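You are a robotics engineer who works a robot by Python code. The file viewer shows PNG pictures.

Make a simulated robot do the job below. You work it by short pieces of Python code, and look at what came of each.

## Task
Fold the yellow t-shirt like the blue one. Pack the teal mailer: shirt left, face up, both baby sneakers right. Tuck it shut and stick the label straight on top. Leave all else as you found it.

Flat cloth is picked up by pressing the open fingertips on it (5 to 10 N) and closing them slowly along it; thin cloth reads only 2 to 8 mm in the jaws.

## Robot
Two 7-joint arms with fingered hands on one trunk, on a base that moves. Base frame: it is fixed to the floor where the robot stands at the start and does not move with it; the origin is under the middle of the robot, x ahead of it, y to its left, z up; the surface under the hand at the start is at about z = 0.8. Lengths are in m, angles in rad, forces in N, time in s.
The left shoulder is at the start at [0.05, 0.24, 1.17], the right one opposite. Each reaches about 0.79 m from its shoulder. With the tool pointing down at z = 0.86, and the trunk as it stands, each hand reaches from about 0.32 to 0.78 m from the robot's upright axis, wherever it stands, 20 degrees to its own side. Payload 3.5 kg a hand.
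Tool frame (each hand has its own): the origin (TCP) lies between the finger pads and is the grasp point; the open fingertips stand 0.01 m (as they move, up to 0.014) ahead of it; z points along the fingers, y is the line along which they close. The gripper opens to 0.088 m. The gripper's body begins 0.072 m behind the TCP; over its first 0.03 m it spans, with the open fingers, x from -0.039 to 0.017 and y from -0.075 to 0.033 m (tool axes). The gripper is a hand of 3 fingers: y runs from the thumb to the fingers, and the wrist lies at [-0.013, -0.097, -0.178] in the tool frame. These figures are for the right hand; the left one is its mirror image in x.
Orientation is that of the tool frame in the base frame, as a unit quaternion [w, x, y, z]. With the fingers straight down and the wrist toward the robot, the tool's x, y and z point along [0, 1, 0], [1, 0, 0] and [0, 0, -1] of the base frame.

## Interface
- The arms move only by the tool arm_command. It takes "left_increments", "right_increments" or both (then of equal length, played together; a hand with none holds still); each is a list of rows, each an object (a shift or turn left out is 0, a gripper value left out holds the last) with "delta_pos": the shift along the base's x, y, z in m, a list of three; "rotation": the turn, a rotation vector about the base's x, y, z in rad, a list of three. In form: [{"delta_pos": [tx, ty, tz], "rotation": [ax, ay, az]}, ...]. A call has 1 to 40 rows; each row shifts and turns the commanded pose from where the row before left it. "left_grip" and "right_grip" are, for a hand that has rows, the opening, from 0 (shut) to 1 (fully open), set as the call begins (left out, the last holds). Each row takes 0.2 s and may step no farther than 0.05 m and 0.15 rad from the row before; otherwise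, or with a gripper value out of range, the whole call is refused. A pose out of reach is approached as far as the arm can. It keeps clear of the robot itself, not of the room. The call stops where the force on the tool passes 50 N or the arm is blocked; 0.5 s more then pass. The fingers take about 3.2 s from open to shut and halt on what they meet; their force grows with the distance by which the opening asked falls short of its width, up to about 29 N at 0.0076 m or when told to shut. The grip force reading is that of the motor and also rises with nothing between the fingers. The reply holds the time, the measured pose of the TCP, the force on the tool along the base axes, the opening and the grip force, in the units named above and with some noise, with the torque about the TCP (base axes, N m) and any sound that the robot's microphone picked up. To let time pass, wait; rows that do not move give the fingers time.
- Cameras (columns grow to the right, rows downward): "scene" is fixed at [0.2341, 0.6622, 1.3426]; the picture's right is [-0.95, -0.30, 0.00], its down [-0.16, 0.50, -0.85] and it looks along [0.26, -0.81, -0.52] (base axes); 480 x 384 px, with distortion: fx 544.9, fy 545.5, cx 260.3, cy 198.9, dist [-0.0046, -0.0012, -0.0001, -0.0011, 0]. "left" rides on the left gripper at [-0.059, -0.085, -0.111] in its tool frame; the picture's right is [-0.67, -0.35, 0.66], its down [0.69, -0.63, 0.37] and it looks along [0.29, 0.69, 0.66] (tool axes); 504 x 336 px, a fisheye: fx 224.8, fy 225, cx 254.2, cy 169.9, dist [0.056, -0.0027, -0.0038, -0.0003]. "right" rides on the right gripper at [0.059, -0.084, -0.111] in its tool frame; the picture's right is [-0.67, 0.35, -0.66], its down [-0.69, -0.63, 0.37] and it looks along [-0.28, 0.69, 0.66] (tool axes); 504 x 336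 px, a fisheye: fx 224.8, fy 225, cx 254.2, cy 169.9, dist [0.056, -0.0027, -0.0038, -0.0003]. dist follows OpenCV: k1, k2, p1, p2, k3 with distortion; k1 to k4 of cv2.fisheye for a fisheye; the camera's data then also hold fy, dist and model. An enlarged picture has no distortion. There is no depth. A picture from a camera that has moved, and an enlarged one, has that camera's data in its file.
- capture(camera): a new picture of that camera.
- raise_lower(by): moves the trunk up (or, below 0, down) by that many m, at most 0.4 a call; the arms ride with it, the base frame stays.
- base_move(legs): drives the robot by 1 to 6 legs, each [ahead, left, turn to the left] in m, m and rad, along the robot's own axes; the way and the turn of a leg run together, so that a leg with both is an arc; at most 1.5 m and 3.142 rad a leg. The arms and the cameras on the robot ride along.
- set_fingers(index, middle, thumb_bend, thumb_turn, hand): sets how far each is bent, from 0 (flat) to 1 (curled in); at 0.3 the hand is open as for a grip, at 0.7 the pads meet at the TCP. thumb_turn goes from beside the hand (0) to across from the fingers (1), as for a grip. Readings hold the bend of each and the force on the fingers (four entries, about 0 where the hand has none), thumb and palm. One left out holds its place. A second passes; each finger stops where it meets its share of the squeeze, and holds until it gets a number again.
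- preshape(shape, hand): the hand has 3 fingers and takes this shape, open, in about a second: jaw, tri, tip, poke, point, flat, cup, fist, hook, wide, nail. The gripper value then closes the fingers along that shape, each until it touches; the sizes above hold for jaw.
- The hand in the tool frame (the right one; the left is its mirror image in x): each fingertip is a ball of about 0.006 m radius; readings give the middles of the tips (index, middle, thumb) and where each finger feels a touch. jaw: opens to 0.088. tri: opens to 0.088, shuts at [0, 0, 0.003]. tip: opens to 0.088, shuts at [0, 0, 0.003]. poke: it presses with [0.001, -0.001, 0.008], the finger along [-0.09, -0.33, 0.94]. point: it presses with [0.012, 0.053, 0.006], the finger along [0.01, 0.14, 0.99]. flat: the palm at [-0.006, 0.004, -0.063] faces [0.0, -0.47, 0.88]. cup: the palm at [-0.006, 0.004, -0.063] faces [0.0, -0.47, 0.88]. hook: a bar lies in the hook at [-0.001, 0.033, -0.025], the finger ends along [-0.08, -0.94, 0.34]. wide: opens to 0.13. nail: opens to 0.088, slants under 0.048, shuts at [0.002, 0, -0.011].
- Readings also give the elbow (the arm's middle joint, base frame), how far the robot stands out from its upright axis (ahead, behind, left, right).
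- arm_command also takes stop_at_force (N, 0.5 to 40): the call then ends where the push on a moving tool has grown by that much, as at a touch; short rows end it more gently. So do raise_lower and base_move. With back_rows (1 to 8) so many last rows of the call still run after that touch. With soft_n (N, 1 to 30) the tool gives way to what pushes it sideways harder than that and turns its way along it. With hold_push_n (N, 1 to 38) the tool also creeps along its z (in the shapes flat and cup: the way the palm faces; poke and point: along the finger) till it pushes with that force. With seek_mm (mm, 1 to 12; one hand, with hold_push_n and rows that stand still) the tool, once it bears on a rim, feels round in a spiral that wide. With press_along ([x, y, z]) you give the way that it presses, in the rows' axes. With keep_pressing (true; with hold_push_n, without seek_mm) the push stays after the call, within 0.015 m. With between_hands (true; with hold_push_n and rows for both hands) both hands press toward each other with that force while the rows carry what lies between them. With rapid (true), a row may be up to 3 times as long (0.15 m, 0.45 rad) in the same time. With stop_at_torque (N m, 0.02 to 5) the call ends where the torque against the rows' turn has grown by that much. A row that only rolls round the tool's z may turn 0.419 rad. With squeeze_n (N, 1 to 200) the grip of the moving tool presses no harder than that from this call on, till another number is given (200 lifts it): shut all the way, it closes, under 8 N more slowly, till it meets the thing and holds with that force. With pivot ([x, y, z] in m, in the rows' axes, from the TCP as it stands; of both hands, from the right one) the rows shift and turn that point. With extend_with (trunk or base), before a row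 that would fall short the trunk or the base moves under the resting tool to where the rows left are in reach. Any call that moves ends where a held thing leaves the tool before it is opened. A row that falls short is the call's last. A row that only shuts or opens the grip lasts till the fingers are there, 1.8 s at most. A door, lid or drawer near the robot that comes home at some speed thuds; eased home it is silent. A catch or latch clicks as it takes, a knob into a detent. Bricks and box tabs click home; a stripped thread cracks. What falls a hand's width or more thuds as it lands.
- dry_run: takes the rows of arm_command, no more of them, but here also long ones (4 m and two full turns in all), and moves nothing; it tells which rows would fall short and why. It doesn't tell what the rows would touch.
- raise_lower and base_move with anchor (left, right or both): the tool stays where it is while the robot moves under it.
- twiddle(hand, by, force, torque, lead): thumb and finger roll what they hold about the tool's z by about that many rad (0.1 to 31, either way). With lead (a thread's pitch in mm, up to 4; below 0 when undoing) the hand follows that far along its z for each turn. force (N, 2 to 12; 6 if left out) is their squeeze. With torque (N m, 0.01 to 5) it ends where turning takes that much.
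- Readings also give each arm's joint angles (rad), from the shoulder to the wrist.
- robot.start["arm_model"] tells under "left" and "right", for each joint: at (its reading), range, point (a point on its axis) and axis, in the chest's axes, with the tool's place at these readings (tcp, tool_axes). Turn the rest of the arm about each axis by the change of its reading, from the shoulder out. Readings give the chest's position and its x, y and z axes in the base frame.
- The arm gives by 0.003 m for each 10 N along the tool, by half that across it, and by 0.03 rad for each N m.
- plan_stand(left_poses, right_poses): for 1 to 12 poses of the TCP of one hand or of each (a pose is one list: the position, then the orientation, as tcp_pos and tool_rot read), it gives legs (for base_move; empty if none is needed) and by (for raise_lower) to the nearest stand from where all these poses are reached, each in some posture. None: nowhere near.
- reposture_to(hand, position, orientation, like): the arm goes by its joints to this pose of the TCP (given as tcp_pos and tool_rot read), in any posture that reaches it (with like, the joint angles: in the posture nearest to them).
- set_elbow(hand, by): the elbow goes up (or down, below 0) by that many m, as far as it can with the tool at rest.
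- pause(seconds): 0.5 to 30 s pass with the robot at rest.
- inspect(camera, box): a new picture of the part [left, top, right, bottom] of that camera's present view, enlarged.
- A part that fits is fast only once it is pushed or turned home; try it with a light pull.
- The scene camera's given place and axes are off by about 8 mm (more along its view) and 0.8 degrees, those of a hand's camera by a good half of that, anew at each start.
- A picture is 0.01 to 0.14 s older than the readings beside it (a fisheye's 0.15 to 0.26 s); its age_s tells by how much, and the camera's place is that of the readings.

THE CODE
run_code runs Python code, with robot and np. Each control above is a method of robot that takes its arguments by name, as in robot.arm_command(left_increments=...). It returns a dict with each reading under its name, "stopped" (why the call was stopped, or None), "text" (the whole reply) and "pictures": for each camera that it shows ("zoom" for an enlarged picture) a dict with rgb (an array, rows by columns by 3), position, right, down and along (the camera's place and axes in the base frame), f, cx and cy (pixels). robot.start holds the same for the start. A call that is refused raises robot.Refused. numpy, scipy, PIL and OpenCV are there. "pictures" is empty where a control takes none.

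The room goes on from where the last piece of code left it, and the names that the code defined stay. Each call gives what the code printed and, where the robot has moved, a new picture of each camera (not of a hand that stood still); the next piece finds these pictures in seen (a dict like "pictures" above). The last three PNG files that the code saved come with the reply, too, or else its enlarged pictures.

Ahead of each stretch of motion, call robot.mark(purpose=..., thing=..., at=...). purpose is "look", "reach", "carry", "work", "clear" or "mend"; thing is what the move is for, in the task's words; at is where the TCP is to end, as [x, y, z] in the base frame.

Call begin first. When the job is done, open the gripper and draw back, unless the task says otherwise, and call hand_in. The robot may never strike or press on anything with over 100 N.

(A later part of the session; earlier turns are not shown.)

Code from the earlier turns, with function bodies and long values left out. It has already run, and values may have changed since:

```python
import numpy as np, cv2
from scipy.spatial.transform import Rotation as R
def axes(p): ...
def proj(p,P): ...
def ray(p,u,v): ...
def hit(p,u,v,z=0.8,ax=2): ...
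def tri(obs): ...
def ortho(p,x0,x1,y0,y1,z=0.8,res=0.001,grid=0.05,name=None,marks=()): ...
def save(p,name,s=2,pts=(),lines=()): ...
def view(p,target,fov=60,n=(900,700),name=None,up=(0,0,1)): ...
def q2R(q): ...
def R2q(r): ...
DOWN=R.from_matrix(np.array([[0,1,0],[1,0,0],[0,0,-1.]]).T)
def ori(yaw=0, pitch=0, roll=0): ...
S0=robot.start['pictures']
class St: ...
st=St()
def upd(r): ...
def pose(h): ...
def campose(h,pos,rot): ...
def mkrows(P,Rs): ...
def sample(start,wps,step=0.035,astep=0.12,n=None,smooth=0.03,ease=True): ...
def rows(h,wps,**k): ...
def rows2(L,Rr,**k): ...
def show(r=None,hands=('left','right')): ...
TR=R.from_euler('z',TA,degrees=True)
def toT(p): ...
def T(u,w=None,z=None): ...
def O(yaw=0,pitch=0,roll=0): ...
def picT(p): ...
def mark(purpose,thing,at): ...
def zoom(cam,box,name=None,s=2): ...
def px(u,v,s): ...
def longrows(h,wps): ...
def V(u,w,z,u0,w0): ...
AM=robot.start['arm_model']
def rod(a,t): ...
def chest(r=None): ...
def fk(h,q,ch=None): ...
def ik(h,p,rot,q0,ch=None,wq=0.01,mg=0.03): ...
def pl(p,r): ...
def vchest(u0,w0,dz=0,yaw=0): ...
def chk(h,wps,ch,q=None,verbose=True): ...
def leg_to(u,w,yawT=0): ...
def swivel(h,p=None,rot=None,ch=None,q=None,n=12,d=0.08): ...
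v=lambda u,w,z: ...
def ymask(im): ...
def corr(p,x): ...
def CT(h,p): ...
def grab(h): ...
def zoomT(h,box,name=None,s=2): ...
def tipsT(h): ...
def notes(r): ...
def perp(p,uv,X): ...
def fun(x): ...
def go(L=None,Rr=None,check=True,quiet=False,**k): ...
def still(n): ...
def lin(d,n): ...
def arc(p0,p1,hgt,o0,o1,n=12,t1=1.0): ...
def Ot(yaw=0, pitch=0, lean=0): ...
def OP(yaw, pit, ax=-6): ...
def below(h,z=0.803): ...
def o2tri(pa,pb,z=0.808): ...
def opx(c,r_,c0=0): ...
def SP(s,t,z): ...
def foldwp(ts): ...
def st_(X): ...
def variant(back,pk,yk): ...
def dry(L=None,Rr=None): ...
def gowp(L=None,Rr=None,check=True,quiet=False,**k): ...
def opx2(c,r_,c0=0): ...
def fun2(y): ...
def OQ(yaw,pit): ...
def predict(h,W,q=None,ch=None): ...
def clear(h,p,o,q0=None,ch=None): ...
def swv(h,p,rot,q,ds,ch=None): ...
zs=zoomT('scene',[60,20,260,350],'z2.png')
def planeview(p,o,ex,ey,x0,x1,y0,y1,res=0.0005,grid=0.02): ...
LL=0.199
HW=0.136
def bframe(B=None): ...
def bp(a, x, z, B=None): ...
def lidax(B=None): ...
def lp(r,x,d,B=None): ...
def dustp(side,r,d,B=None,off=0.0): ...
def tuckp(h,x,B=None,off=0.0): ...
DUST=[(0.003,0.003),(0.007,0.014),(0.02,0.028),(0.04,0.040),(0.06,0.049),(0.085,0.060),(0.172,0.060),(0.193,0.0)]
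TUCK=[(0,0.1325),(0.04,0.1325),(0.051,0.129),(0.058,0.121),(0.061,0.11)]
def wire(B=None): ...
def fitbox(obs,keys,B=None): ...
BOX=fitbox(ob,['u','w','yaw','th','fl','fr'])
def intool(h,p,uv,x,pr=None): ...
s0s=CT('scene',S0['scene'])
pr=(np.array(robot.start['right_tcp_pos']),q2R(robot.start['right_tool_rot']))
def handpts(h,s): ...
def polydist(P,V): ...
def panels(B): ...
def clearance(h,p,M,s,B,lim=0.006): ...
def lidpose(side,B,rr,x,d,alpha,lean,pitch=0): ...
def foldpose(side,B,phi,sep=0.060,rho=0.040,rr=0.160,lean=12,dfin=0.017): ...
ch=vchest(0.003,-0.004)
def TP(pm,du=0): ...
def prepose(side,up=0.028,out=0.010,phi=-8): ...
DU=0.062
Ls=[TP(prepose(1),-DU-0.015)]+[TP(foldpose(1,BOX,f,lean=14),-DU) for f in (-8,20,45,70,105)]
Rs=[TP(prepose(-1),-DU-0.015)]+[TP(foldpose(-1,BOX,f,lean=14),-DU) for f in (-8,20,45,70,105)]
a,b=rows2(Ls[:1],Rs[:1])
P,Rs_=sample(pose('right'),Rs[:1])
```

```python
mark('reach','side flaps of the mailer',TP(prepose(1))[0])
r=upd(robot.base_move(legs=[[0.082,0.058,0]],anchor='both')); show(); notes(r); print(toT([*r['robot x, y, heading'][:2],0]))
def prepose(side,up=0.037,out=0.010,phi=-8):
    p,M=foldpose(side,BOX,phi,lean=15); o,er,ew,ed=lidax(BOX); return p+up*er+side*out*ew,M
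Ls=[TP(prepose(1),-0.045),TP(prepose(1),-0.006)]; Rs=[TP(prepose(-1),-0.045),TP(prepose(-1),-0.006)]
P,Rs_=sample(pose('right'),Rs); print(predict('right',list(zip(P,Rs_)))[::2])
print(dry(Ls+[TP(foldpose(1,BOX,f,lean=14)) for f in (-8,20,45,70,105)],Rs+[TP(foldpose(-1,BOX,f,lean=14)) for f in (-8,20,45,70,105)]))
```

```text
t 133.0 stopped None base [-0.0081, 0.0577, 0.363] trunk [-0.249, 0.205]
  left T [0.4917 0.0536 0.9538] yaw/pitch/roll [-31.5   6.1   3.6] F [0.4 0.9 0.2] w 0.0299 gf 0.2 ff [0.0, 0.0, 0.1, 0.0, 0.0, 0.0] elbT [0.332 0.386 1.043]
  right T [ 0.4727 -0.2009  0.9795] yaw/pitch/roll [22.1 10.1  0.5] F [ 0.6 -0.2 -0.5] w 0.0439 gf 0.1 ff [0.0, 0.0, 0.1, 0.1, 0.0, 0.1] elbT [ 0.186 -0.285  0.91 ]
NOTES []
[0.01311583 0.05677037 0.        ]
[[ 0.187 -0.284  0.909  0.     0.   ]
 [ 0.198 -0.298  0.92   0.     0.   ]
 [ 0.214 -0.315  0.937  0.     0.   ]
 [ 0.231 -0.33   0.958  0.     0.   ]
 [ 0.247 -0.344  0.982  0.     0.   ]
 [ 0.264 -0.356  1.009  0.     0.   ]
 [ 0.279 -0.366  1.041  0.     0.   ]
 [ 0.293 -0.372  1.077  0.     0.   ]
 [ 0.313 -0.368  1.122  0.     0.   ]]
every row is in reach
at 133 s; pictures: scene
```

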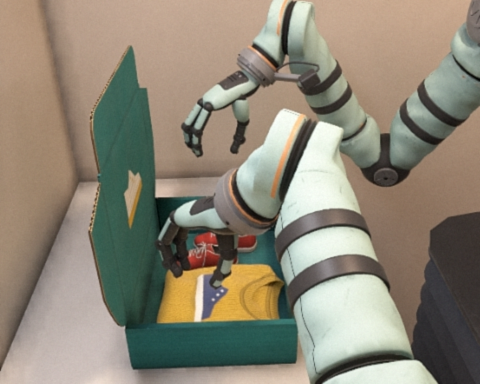

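```python
import inspect as _i
show()
print(BOX)
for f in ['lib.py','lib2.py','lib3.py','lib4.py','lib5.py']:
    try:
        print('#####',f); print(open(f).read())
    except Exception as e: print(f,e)
```

```text
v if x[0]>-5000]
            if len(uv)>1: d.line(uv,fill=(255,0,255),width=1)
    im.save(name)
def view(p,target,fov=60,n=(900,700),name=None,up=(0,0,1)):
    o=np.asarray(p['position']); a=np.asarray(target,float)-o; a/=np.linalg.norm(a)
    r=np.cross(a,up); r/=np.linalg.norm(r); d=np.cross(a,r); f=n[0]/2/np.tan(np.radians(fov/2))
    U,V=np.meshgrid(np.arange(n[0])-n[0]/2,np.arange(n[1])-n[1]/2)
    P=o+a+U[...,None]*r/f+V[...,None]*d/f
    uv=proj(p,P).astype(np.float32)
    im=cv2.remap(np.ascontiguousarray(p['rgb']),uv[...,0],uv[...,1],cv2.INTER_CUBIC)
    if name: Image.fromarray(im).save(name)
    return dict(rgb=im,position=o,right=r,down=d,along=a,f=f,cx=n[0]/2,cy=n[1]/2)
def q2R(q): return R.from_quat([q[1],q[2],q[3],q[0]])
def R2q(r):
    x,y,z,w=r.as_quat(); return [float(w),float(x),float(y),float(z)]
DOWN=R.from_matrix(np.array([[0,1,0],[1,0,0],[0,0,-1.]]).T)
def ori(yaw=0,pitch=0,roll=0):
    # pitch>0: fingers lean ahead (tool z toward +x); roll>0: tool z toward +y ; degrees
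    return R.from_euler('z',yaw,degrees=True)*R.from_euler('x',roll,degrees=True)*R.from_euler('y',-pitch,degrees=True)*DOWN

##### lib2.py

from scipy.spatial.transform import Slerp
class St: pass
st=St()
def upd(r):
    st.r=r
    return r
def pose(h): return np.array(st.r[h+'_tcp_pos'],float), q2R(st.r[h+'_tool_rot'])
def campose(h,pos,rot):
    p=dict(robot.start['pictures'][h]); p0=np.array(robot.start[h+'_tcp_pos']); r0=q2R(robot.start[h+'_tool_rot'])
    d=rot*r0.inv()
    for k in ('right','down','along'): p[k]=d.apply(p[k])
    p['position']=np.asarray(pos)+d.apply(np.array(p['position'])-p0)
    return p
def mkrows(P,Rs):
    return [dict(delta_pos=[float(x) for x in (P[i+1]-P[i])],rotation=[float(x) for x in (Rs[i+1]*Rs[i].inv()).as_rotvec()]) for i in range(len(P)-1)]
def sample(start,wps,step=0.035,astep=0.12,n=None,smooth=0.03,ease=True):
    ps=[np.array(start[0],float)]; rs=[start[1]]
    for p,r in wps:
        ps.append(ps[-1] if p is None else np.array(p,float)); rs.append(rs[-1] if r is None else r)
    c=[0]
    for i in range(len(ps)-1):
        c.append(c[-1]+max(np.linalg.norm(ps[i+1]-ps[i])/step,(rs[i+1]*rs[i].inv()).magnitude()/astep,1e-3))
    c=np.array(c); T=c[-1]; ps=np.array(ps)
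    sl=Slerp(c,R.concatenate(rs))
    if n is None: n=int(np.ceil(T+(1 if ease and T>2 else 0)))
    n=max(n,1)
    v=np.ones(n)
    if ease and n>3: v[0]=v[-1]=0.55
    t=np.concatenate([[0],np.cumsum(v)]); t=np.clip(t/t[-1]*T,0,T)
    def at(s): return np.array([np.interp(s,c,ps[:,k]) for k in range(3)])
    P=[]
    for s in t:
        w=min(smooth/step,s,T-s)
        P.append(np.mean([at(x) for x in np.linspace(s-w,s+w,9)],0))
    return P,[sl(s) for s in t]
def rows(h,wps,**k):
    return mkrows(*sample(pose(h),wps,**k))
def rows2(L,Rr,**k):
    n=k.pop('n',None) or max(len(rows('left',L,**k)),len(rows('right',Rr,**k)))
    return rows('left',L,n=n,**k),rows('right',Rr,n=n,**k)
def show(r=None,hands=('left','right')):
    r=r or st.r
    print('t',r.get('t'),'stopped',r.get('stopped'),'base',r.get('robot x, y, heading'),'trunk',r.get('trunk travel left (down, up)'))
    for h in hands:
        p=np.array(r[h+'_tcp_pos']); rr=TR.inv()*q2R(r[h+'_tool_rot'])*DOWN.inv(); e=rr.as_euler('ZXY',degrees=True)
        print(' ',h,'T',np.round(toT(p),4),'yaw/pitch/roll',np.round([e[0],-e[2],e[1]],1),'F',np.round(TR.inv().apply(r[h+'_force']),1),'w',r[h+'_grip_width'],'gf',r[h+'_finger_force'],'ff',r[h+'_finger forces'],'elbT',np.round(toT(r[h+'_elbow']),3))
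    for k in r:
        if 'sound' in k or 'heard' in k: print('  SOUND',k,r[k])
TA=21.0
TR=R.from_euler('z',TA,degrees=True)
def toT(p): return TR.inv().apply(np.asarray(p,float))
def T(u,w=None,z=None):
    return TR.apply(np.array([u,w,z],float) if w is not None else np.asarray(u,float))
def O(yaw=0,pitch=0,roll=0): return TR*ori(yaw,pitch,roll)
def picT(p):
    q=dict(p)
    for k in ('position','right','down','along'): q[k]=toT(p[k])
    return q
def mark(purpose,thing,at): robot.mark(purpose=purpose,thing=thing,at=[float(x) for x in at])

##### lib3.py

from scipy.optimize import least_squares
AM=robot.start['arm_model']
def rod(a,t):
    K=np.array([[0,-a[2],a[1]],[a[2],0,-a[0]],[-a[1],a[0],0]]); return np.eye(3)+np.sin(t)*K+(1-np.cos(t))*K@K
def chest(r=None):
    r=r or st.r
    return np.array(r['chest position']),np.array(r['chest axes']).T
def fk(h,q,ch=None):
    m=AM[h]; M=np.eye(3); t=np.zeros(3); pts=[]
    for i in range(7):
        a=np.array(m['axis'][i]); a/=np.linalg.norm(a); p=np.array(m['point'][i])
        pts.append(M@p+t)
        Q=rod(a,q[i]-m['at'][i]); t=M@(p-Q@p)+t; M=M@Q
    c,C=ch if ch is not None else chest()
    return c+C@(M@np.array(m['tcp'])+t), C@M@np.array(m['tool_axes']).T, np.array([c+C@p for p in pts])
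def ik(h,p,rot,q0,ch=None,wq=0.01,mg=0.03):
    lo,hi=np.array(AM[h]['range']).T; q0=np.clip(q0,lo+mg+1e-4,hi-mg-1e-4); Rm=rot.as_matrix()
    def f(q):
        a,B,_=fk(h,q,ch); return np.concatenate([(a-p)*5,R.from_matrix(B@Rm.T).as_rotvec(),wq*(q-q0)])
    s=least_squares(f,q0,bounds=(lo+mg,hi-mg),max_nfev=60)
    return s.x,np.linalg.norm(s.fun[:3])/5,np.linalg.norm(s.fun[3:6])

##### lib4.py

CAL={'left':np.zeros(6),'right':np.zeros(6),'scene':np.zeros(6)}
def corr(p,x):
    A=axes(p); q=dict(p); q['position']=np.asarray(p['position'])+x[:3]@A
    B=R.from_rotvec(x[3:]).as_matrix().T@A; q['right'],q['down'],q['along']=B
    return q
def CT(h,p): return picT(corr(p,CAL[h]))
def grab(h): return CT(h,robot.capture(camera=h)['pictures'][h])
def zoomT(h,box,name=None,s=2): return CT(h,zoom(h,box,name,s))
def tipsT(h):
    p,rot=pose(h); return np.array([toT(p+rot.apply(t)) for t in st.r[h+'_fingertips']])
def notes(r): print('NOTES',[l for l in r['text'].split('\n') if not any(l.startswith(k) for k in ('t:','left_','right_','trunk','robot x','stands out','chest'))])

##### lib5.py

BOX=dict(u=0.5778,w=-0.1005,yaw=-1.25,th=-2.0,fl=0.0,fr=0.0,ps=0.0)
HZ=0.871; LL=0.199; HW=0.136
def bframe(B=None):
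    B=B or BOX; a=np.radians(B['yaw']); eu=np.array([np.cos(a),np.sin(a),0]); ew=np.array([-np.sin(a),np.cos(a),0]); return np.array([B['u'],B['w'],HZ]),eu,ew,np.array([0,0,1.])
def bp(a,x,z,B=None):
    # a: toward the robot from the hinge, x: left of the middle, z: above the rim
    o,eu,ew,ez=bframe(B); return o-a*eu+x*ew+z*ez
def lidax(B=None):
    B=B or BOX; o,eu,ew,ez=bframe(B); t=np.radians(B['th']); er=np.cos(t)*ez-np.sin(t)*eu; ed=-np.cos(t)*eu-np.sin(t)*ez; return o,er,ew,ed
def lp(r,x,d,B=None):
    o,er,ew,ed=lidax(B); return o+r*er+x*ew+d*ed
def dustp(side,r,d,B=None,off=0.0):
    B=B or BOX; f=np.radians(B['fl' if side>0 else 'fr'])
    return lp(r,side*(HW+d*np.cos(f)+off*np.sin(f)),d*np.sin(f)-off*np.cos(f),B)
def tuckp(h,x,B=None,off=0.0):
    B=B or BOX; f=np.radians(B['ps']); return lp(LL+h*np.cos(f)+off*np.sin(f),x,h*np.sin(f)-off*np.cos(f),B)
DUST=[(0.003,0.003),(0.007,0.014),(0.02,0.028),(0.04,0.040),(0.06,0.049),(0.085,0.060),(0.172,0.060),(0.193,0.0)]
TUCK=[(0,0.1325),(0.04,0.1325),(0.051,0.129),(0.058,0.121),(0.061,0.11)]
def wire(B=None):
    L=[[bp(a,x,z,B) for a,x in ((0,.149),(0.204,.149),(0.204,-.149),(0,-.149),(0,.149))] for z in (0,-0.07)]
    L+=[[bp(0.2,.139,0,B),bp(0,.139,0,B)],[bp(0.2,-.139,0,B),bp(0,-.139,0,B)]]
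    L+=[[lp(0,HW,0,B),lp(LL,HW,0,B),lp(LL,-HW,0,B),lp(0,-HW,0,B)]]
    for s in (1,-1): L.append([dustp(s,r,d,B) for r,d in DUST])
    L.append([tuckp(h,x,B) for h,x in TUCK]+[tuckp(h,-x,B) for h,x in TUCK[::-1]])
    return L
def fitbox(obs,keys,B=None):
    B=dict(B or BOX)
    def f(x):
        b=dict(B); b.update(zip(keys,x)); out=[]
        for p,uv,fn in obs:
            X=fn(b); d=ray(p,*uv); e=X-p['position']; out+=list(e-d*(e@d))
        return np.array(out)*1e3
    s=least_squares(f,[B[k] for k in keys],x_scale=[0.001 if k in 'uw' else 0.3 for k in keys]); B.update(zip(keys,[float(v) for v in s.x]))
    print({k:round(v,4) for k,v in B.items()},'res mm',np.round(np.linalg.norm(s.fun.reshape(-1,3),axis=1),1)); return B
at 133 s; pictures: none, as the robot has not moved
```

```python
show()
print(BOX)
S=grab('scene'); Lp=grab('left'); Rp=grab('right')
save(S,'s.png',2,lines=wire(BOX)); save(Lp,'l.png',2,lines=wire(BOX)); save(Rp,'r.png',2,lines=wire(BOX))
```

```text
t 133.0 stopped None base [-0.0081, 0.0577, 0.363] trunk [-0.249, 0.205]
  left T [0.4917 0.0536 0.9538] yaw/pitch/roll [-31.5   6.1   3.6] F [0.4 0.9 0.2] w 0.0299 gf 0.2 ff [0.0, 0.0, 0.1, 0.0, 0.0, 0.0] elbT [0.332 0.386 1.043]
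  right T [ 0.4727 -0.2009  0.9795] yaw/pitch/roll [22.1 10.1  0.5] F [ 0.6 -0.2 -0.5] w 0.0439 gf 0.1 ff [0.0, 0.0, 0.1, 0.1, 0.0, 0.1] elbT [ 0.186 -0.285  0.91 ]
{'u': 0.5781130141171663, 'w': -0.10169594480461015, 'yaw': -1.7458173353576134, 'th': -1.5241938220019684, 'fl': 0.30317540314729974, 'fr': 0.37600767953749037, 'ps': 0.0}
at 133 s; pictures: s.png, l.png, r.png
```

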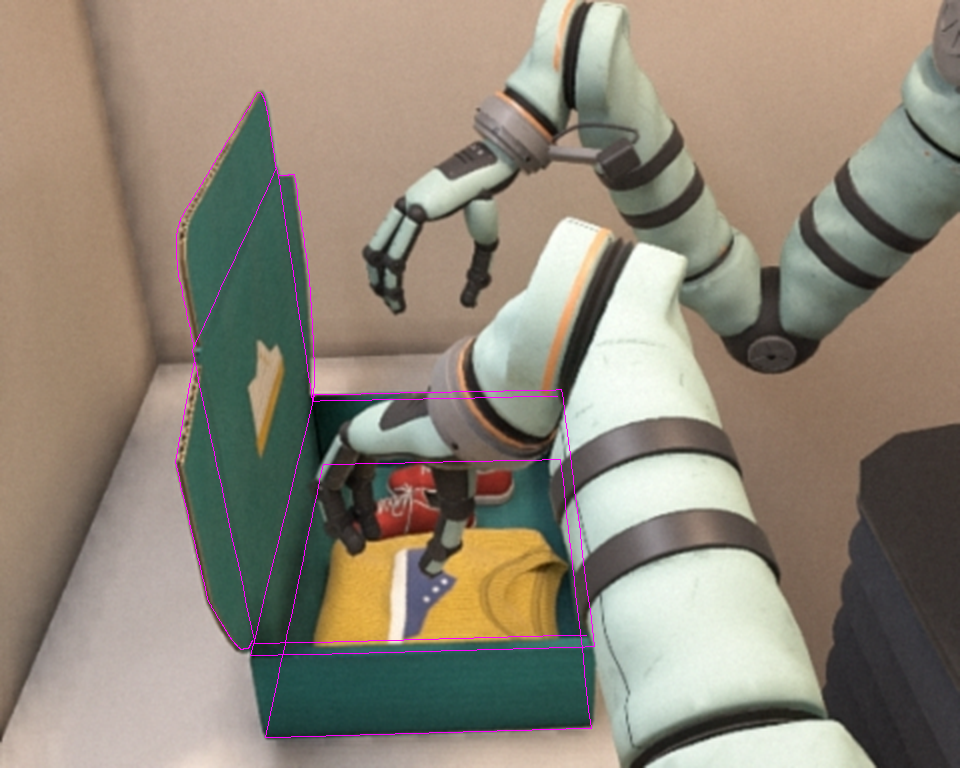

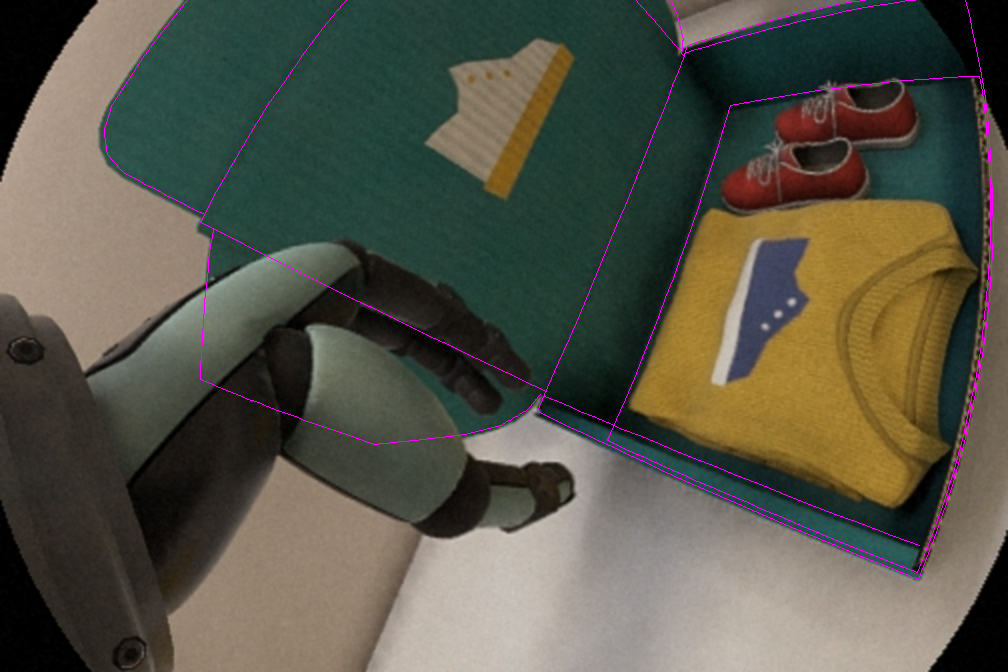

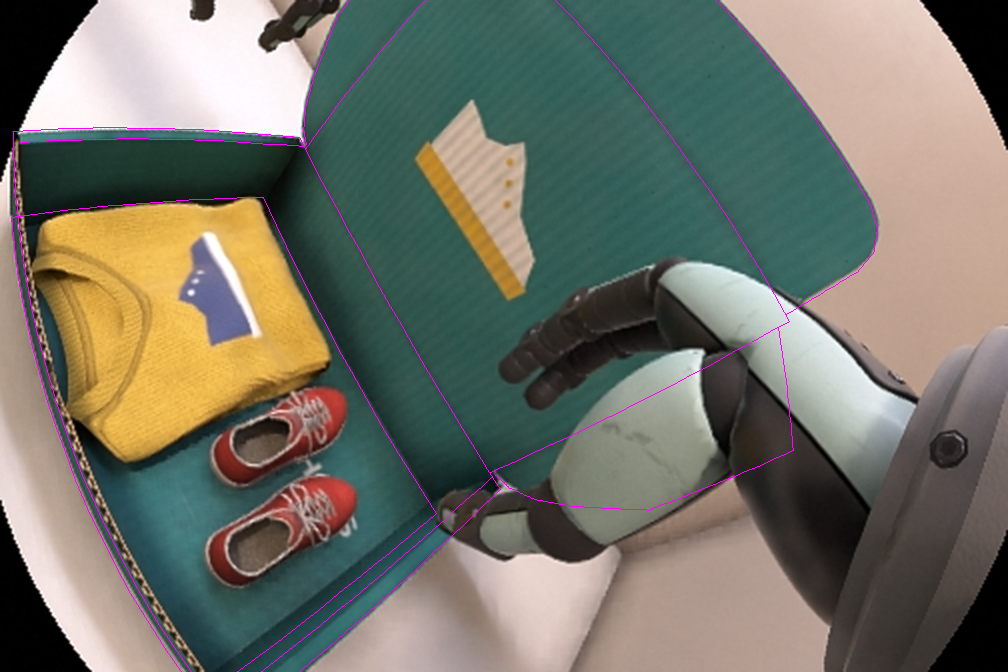

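```python
def desc(pm):
    p,o=pm; rr=TR.inv()*o*DOWN.inv(); e=rr.as_euler('ZXY',degrees=True); return np.round(toT(p),4),np.round([e[0],-e[2],e[1]],1)
for nm,W in (('L',Ls),('R',Rs)):
    for w in W: print(nm,*desc(w))
for side,h in ((1,'left'),(-1,'right')):
    W=[TP(prepose(side),-0.045),TP(prepose(side),-0.006),TP(foldpose(side,BOX,-8,lean=14))]+[TP(foldpose(side,BOX,f)) for f in (0,20,40,60,80,95,105)]
    for w in W: print(h,*desc(w))
    print(predict(h,W))
    for f in (-8,0,20,40,60,80,95,105):
        B=dict(BOX); B['fl']=B['fr']=max(f,0)
        print(f,clearance(h,*foldpose(side,BOX,f,lean=14 if f<0 else 12),0.030,B))
print(st.r['text'])
```

```text
L [0.5414 0.0568 1.068 ] [-122.1    0.8   13.7]
L [0.5804 0.0568 1.068 ] [-122.1    0.8   13.7]
R [ 0.5318 -0.2604  1.068 ] [118.6   0.8 -13.7]
R [ 0.5708 -0.2604  1.068 ] [118.6   0.8 -13.7]
left [0.5414 0.0568 1.068 ] [-122.1    0.8   13.7]
left [0.5804 0.0568 1.068 ] [-122.1    0.8   13.7]
left [0.5851 0.0468 1.031 ] [-122.1    0.8   12.7]
left [0.5824 0.047  1.0311] [-116.2    0.6   10.6]
left [0.5753 0.0453 1.0313] [-102.1    0.3   10.5]
left [0.5684 0.0405 1.0314] [-89.3  -0.1  10.5]
left [0.5626 0.0326 1.0316] [-78.7  -0.4  10.5]
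left [0.5586 0.0217 1.0317] [-71.4  -0.5  10.6]
left [0.5571 0.0119 1.0317] [-68.8  -0.6  10.6]
left [0.5568 0.0048 1.0317] [-68.6  -0.6  10.6]
[[0.369 0.297 1.091 0.    0.   ]
 [0.377 0.275 1.12  0.    0.   ]
 [0.373 0.263 1.107 0.    0.   ]
 [0.372 0.268 1.1   0.    0.   ]
 [0.363 0.284 1.074 0.    0.   ]
 [0.357 0.291 1.058 0.    0.   ]
 [0.353 0.29  1.05  0.    0.   ]
 [0.352 0.284 1.048 0.    0.   ]
 [0.352 0.277 1.049 0.    0.   ]
 [0.353 0.272 1.05  0.    0.   ]]
-8 ['middletip/lid 1', 'middle/lid 5', 'middle/tuck 6', 'thumbtip/dustL 6', 'thumb/dustL 3', 'palm2/tuck 3']
0 ['middletip/lid 1', 'middle/lid 4', 'middle/tuck 4', 'thumbtip/dustL 0', 'thumb/dustL -3', 'palm2/tuck 1']
20 ['middletip/lid 0', 'middle/lid 2', 'middle/tuck 5', 'thumbtip/dustL 0', 'thumb/dustL -2', 'palm2/tuck 4']
40 ['middletip/lid 0', 'middle/lid 0', 'middle/tuck 3', 'thumbtip/dustL 0', 'thumb/dustL -1']
60 ['middletip/lid 0', 'middle/lid -1', 'middle/tuck 2', 'thumbtip/dustL 0', 'thumb/dustL -0']
80 ['middletip/lid 1', 'middle/lid -1', 'middle/tuck 1', 'thumbtip/dustL 0', 'thumb/dustL 1']
95 ['middletip/lid 1', 'middle/lid -1', 'middle/tuck 1', 'thumbtip/dustL 0', 'thumb/dustL 2']
105 ['middletip/lid 1', 'middle/lid -1', 'middle/tuck 1', 'thumbtip/dustL 0', 'thumb/dustL 3']
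right [ 0.5318 -0.2604  1.068 ] [118.6   0.8 -13.7]
right [ 0.5708 -0.2604  1.068 ] [118.6   0.8 -13.7]
right [ 0.5761 -0.2504  1.031 ] [118.6   0.8 -12.7]
right [ 0.5733 -0.2503  1.0311] [112.8   0.6 -10.6]
right [ 0.5663 -0.2482  1.0313] [ 98.6   0.3 -10.5]
right [ 0.5598 -0.243   1.0314] [ 85.8  -0.1 -10.5]
right [ 0.5545 -0.2348  1.0316] [ 75.2  -0.4 -10.5]
right [ 0.5511 -0.2237  1.0317] [ 67.9  -0.5 -10.6]
right [ 0.5502 -0.2138  1.0317] [ 65.3  -0.6 -10.6]
right [ 0.5503 -0.2067  1.0317] [ 65.1  -0.6 -10.6]
[[ 0.295 -0.389  1.12   0.     0.002]
 [ 0.325 -0.357  1.138  0.     0.   ]
 [ 0.328 -0.345  1.116  0.     0.   ]
 [ 0.323 -0.35   1.11   0.     0.   ]
 [ 0.302 -0.366  1.085  0.     0.   ]
 [ 0.286 -0.376  1.067  0.     0.   ]
 [ 0.275 -0.381  1.056  0.     0.   ]
 [ 0.27  -0.381  1.05   0.     0.   ]
 [ 0.271 -0.379  1.048  0.     0.   ]
 [ 0.273 -0.377  1.048  0.     0.   ]]
-8 ['middletip/lid 1', 'middle/lid 5', 'middle/tuck 6', 'thumbtip/dustR 6', 'thumb/dustR 3', 'palm2/tuck 3']
0 ['middletip/lid 1', 'middle/lid 4', 'middle/tuck 4', 'thumbtip/dustR 0', 'thumb/dustR -3', 'palm2/tuck 1']
20 ['middletip/lid 0', 'middle/lid 2', 'middle/tuck 5', 'thumbtip/dustR 0', 'thumb/dustR -2', 'palm2/tuck 4']
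40 ['middletip/lid 0', 'middle/lid 0', 'middle/tuck 3', 'thumbtip/dustR 0', 'thumb/dustR -1']
60 ['middletip/lid 0', 'middle/lid -1', 'middle/tuck 2', 'thumbtip/dustR 0', 'thumb/dustR -0']
80 ['middletip/lid 1', 'middle/lid -1', 'middle/tuck 1', 'thumbtip/dustR 0', 'thumb/dustR 1']
95 ['middletip/lid 1', 'middle/lid -1', 'middle/tuck 1', 'thumbtip/dustR 0', 'thumb/dustR 2']
105 ['middletip/lid 1', 'middle/lid -1', 'middle/tuck 1', 'thumbtip/dustR 0', 'thumb/dustR 3']
t: 133.0
left_tcp_pos: [0.4398, 0.2262, 0.9538]
left_tool_rot: [0.021, 0.768, 0.637, 0.058]
left_force: [0.0, 1.0, 0.2]
left_ft_torque: [0.05, 0.04, -0.13]
left_grip_width: 0.0299
left_finger_force: 0.2
left_shape: jaw
left_bend: [0.57, 0.57, 0.56, 1.0]
left_finger forces: [0.0, 0.0, 0.1, 0.0, 0.0, 0.0]
left_fingertips: [[-0.0058, 0.02, 0.0041], [0.0102, 0.0215, 0.0037], [0.0003, -0.0218, 0.0032]]
left_joint angles: [1.063, 0.578, -0.909, 2.016, 1.101, -1.721, 1.346]
left_elbow: [0.172, 0.479, 1.043]
right_tcp_pos: [0.5133, -0.0182, 0.9795]
right_tool_rot: [0.031, 0.397, 0.914, 0.083]
right_force: [0.6, 0.0, -0.5]
right_ft_torque: [0.14, -0.02, 0.02]
right_grip_width: 0.0439
right_finger_force: 0.1
right_shape: wide
right_bend: [0.49, 0.5, 0.5, 1.0]
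right_finger forces: [0.0, 0.0, 0.1, 0.1, 0.0, 0.1]
right_fingertips: [[0.0048, 0.0286, 0.0027], [-0.0102, 0.0279, 0.0031], [0.0003, -0.0291, 0.0015]]
right_joint angles: [0.421, 0.344, 0.244, 2.267, 1.415, -2.204, 0.695]
right_elbow: [0.276, -0.199, 0.91]
trunk travel left (down, up): [-0.249, 0.205]
robot x, y, heading: [-0.0081, 0.0577, 0.363]
stands out: [0.53, 0.26, 0.4, 0.4]
chest position: [0.0024, 0.057, 1.1728]
chest axes: [[0.9283, 0.3535, -0.1156], [-0.3559, 0.9345, 0.0004], [0.1081, 0.0408, 0.9933]]
at 133 s; pictures: none, as the robot has not moved
```

```python
mark('reach','side flaps of the mailer',Rs[1][0])
a,b=rows2([Ls[0]],[Rs[0]],ease=False)
n=len(a); print(n)
print(robot.dry_run(left_increments=a,right_increments=b)['text'][:200])
k=int(n*0.65)
r=upd(robot.arm_command(left_increments=a[:k],right_increments=b[:k],left_grip=0.545,right_grip=0.37)); show(); notes(r)
print(predict('right',[Rs[0],Rs[1],TP(foldpose(-1,BOX,-8,lean=14))]+[TP(foldpose(-1,BOX,f)) for f in (0,20,40,60,80,95,105)]))
```

```text
15
every row is in reach
left fingertips at the last pose, as now bent (base frame): [[0.477, 0.228, 1.063], [0.491, 0.224, 1.068], [0.49, 0.269, 1.065]]
right fingertips at the last pose, as now bent (b
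t 135.4 stopped None base [-0.0081, 0.0577, 0.363] trunk [-0.249, 0.205]
  left T [0.5209 0.0549 1.0226] yaw/pitch/roll [-85.2   5.2  10.7] F [-0.3 -0.8 -0.4] w 0.0464 gf 0.0 ff [0.1, 0.0, 0.0, 0.0, 0.1, 0.0] elbT [0.349 0.399 1.099]
  right T [ 0.5078 -0.2376  1.033 ] yaw/pitch/roll [ 79.4   7.5 -10.2] F [ 1.1 -1.   0.5] w 0.0473 gf 0.1 ff [0.0, 0.1, 0.0, 0.0, 0.1, 0.0] elbT [ 0.256 -0.355  1.003]
NOTES ["left joints allow a turn about the tool's z of: [1.745, -1.92]", "right joints allow a turn about the tool's z of: [1.92, -0.873]"]
[[ 2.950e-01 -3.890e-01  1.120e+00  0.000e+00  1.000e-03]
 [ 3.250e-01 -3.570e-01  1.138e+00  0.000e+00  0.000e+00]
 [ 3.280e-01 -3.450e-01  1.115e+00  0.000e+00  0.000e+00]
 [ 3.230e-01 -3.510e-01  1.110e+00  0.000e+00  0.000e+00]
 [ 3.020e-01 -3.660e-01  1.085e+00  0.000e+00  0.000e+00]
 [ 2.860e-01 -3.760e-01  1.067e+00  0.000e+00  0.000e+00]
 [ 2.750e-01 -3.810e-01  1.056e+00  0.000e+00  0.000e+00]
 [ 2.710e-01 -3.810e-01  1.050e+00  0.000e+00  0.000e+00]
 [ 2.710e-01 -3.790e-01  1.048e+00  0.000e+00  0.000e+00]
 [ 2.740e-01 -3.760e-01  1.047e+00  0.000e+00  0.000e+00]]
at 135 s; pictures: scene, right, left
```

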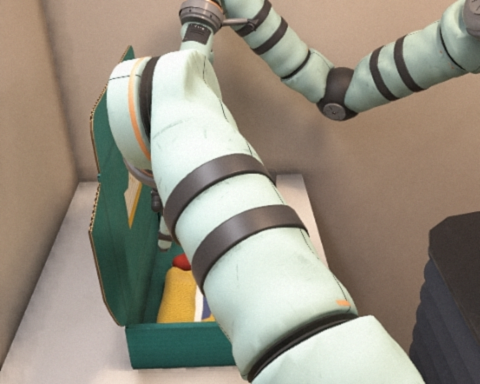

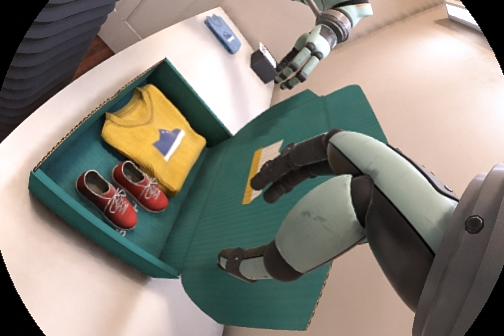

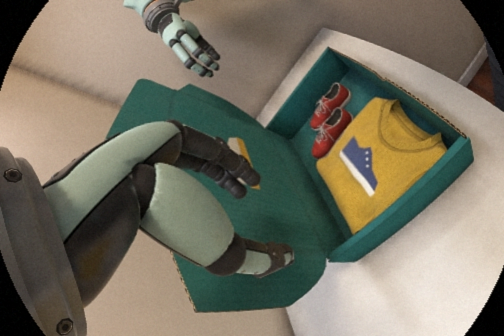

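```python
Ls2=[TP(prepose(1),-0.034),TP(prepose(1),-0.006)]; Rs2=[TP(prepose(-1),-0.034),TP(prepose(-1),-0.006)]
for h,W in (('left',Ls2),('right',Rs2)):
    P,Q=sample(pose(h),W)
    for p,o in zip(P,Q): print(h,np.round(toT(p),3),clearance(h,toT(p),(TR.inv()*o).as_matrix(),0.030,BOX,lim=0.012))
    print(predict(h,list(zip(P,Q))))
```

```text
left [0.521 0.055 1.023] []
left [0.524 0.055 1.027] []
left [0.529 0.055 1.034] []
left [0.534 0.056 1.041] []
left [0.539 0.056 1.049] []
left [0.544 0.056 1.056] []
left [0.551 0.057 1.063] []
left [0.564 0.057 1.068] ['thumbtip/dustL 11']
left [0.58  0.057 1.068] ['middletip/lid 7', 'middletip/tuck 8', 'middletip/dustL 10', 'middle/tuck 11', 'thumbtip/dustL 11']
[[0.35  0.397 1.098 0.    0.   ]
 [0.352 0.393 1.101 0.    0.   ]
 [0.356 0.386 1.106 0.    0.   ]
 [0.361 0.377 1.112 0.    0.   ]
 [0.366 0.367 1.119 0.    0.   ]
 [0.371 0.356 1.128 0.    0.   ]
 [0.375 0.343 1.138 0.    0.   ]
 [0.38  0.326 1.149 0.    0.   ]
 [0.382 0.312 1.157 0.    0.   ]]
right [ 0.508 -0.238  1.033] []
right [ 0.511 -0.24   1.036] []
right [ 0.517 -0.243  1.042] []
right [ 0.522 -0.247  1.047] []
right [ 0.528 -0.251  1.053] []
right [ 0.533 -0.254  1.059] []
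right [ 0.54  -0.258  1.064] []
right [ 0.554 -0.26   1.068] ['thumbtip/dustR 11']
right [ 0.571 -0.26   1.068] ['middletip/lid 7', 'middletip/tuck 8', 'middletip/dustR 10', 'middle/tuck 11', 'thumbtip/dustR 12']
[[ 0.258 -0.354  1.002  0.     0.   ]
 [ 0.264 -0.357  1.01   0.     0.   ]
 [ 0.272 -0.361  1.025  0.     0.   ]
 [ 0.281 -0.364  1.041  0.     0.   ]
 [ 0.289 -0.366  1.058  0.     0.   ]
 [ 0.297 -0.368  1.076  0.     0.   ]
 [ 0.306 -0.367  1.096  0.     0.   ]
 [ 0.315 -0.366  1.122  0.     0.   ]
 [ 0.327 -0.352  1.132  0.     0.   ]]
at 135 s; pictures: none, as the robot has not moved
```

```python
r=go(Ls2,Rs2)
S=grab('scene'); Lp=grab('left'); Rp=grab('right')
save(S,'s.png',2,lines=wire(BOX),pts=list(tipsT('left'))+list(tipsT('right'))); save(Lp,'l.png',2,lines=wire(BOX),pts=list(tipsT('left'))); save(Rp,'r.png',2,lines=wire(BOX),pts=list(tipsT('right')))
print(st.r['left_joint angles'],st.r['right_joint angles'])
```

```text
t 136.8 stopped stopped in row 5 (right hand): the arm was blocked; the commanded pose is now the measured one base [-0.0081, 0.0576, 0.363] trunk [-0.249, 0.206]
  left T [0.5365 0.056  1.0448] yaw/pitch/roll [-103.8    3.2   12.8] F [0.3 1.5 0.9] w 0.0464 gf 0.0 ff [0.1, 0.1, 0.1, 0.0, 0.0, 0.1] elbT [0.364 0.376 1.118]
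  right T [ 0.5244 -0.2468  1.0492] yaw/pitch/roll [ 98.1   4.7 -12.3] F [ 0.5 -1.5  0.4] w 0.0473 gf 0.0 ff [0.0, 0.1, 0.0, 0.1, 0.0, 0.1] elbT [ 0.276 -0.379  1.059]
NOTES ["left joints allow a turn about the tool's z of: [1.222, -2.443]", "right joints allow a turn about the tool's z of: [2.793, -0.524]", 'the right forearm leant on something, up to 34 N', 'stops so far: 1', 'stopped in row 5 (right hand): the arm was blocked; the commanded pose is now the measured one']
[1.309, 0.614, -0.735, 1.492, 2.11, -1.583, -0.407] [0.866, 0.848, 0.023, 1.471, 2.541, -2.402, -0.33]
at 137 s; pictures: scene, right, left, s.png, l.png, r.png
```

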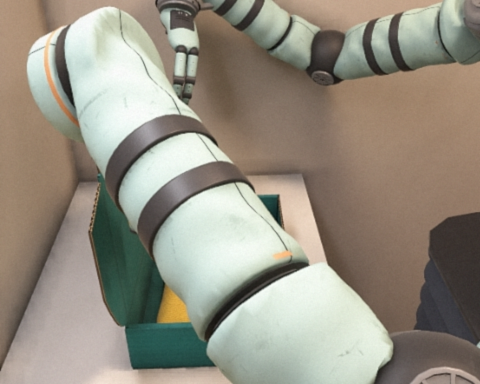

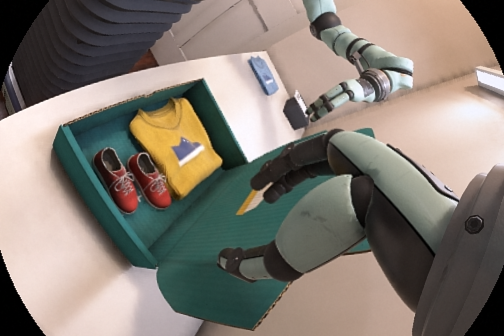

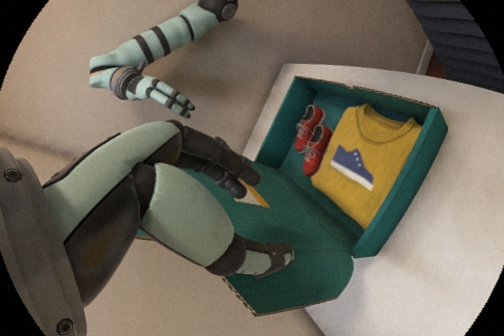

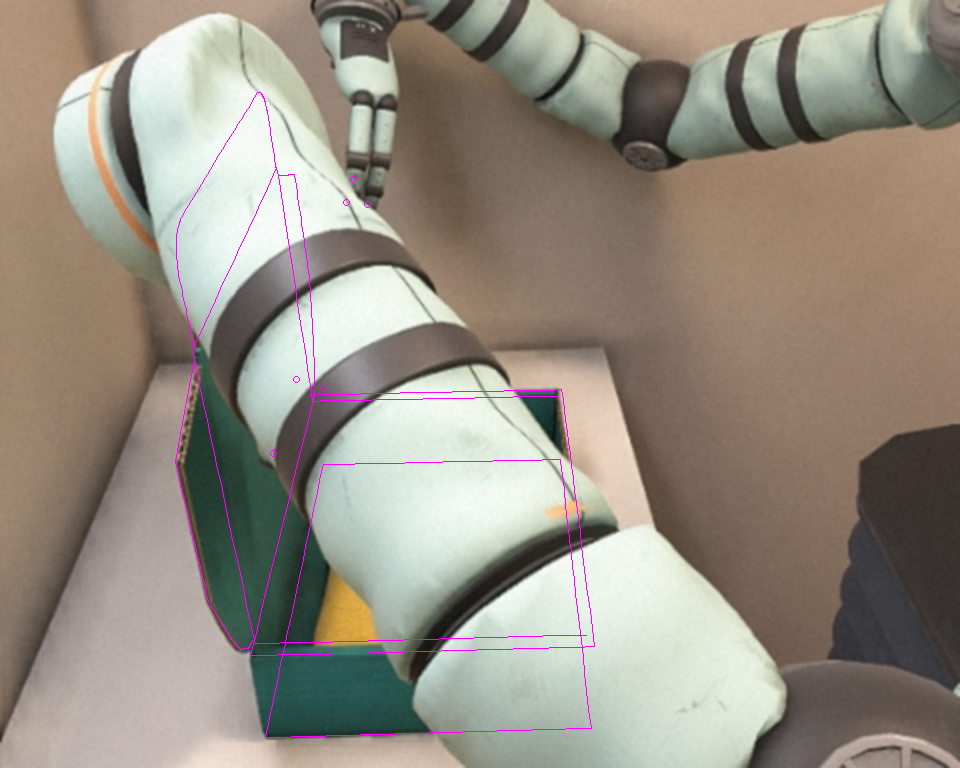

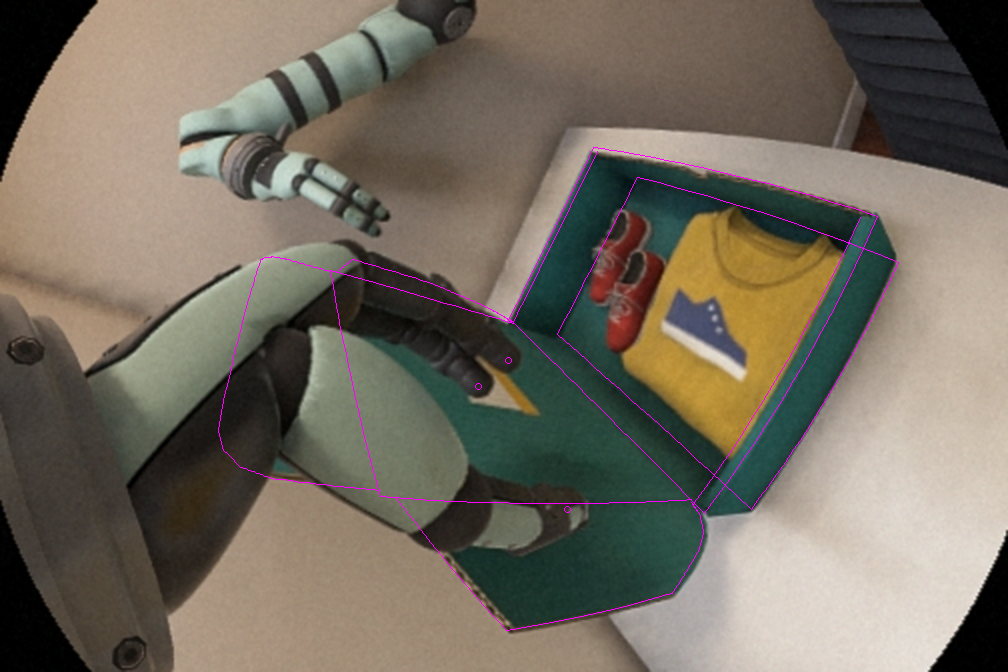

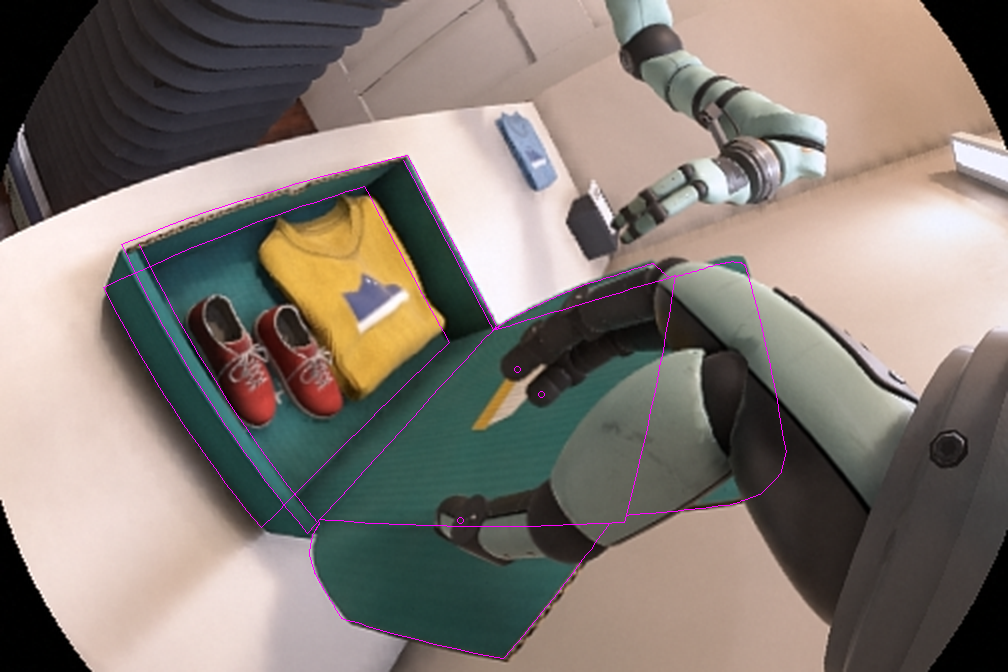

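```python
q=np.array(st.r['right_joint angles']); p,M,pts=fk('right',q); print(np.round(toT(pts),3)); print(AM['right']['range'])
q=np.array(st.r['left_joint angles']); p,M,pts2=fk('left',q); print(np.round(toT(pts2),3))
Za=zoomT('left',[60,0,280,147],'za.png',2)
Zb=zoomT('scene',[130,0,480,200],'zb.png',2)
save(Za,'za.png',2,pts=list(toT(pts))); save(Zb,'zb.png',2,pts=list(toT(pts)))
W=[[np.array([0.1,-0.445,0.801]),np.array([0.745,-0.445,0.801]),np.array([0.745,-0.445,1.4])],[np.array([0.298,0.5,0.801]),np.array([0.298,-0.445,0.801])],[np.array([0.745,0.5,0.801]),np.array([0.745,-0.445,0.801])]]
save(S,'s.png',2,lines=W)
```

```text
[[ 0.059 -0.122  1.169]
 [ 0.075 -0.187  1.174]
 [ 0.129 -0.247  1.133]
 [ 0.277 -0.381  1.058]
 [ 0.363 -0.388  1.1  ]
 [ 0.514 -0.361  1.22 ]
 [ 0.517 -0.323  1.18 ]]
[[-1.15192, 2.96706], [-0.40143, 2.56563], [-2.56563, 2.56563], [0.03491, 2.51327], [-2.86234, 2.86234], [-2.86234, 2.86234], [-3.00197, 3.00197]]
[[0.06  0.224 1.169]
 [0.081 0.287 1.181]
 [0.162 0.32  1.159]
 [0.364 0.374 1.119]
 [0.435 0.315 1.145]
 [0.534 0.165 1.218]
 [0.534 0.128 1.177]]
at 137 s; pictures: za.png, zb.png, s.png
```

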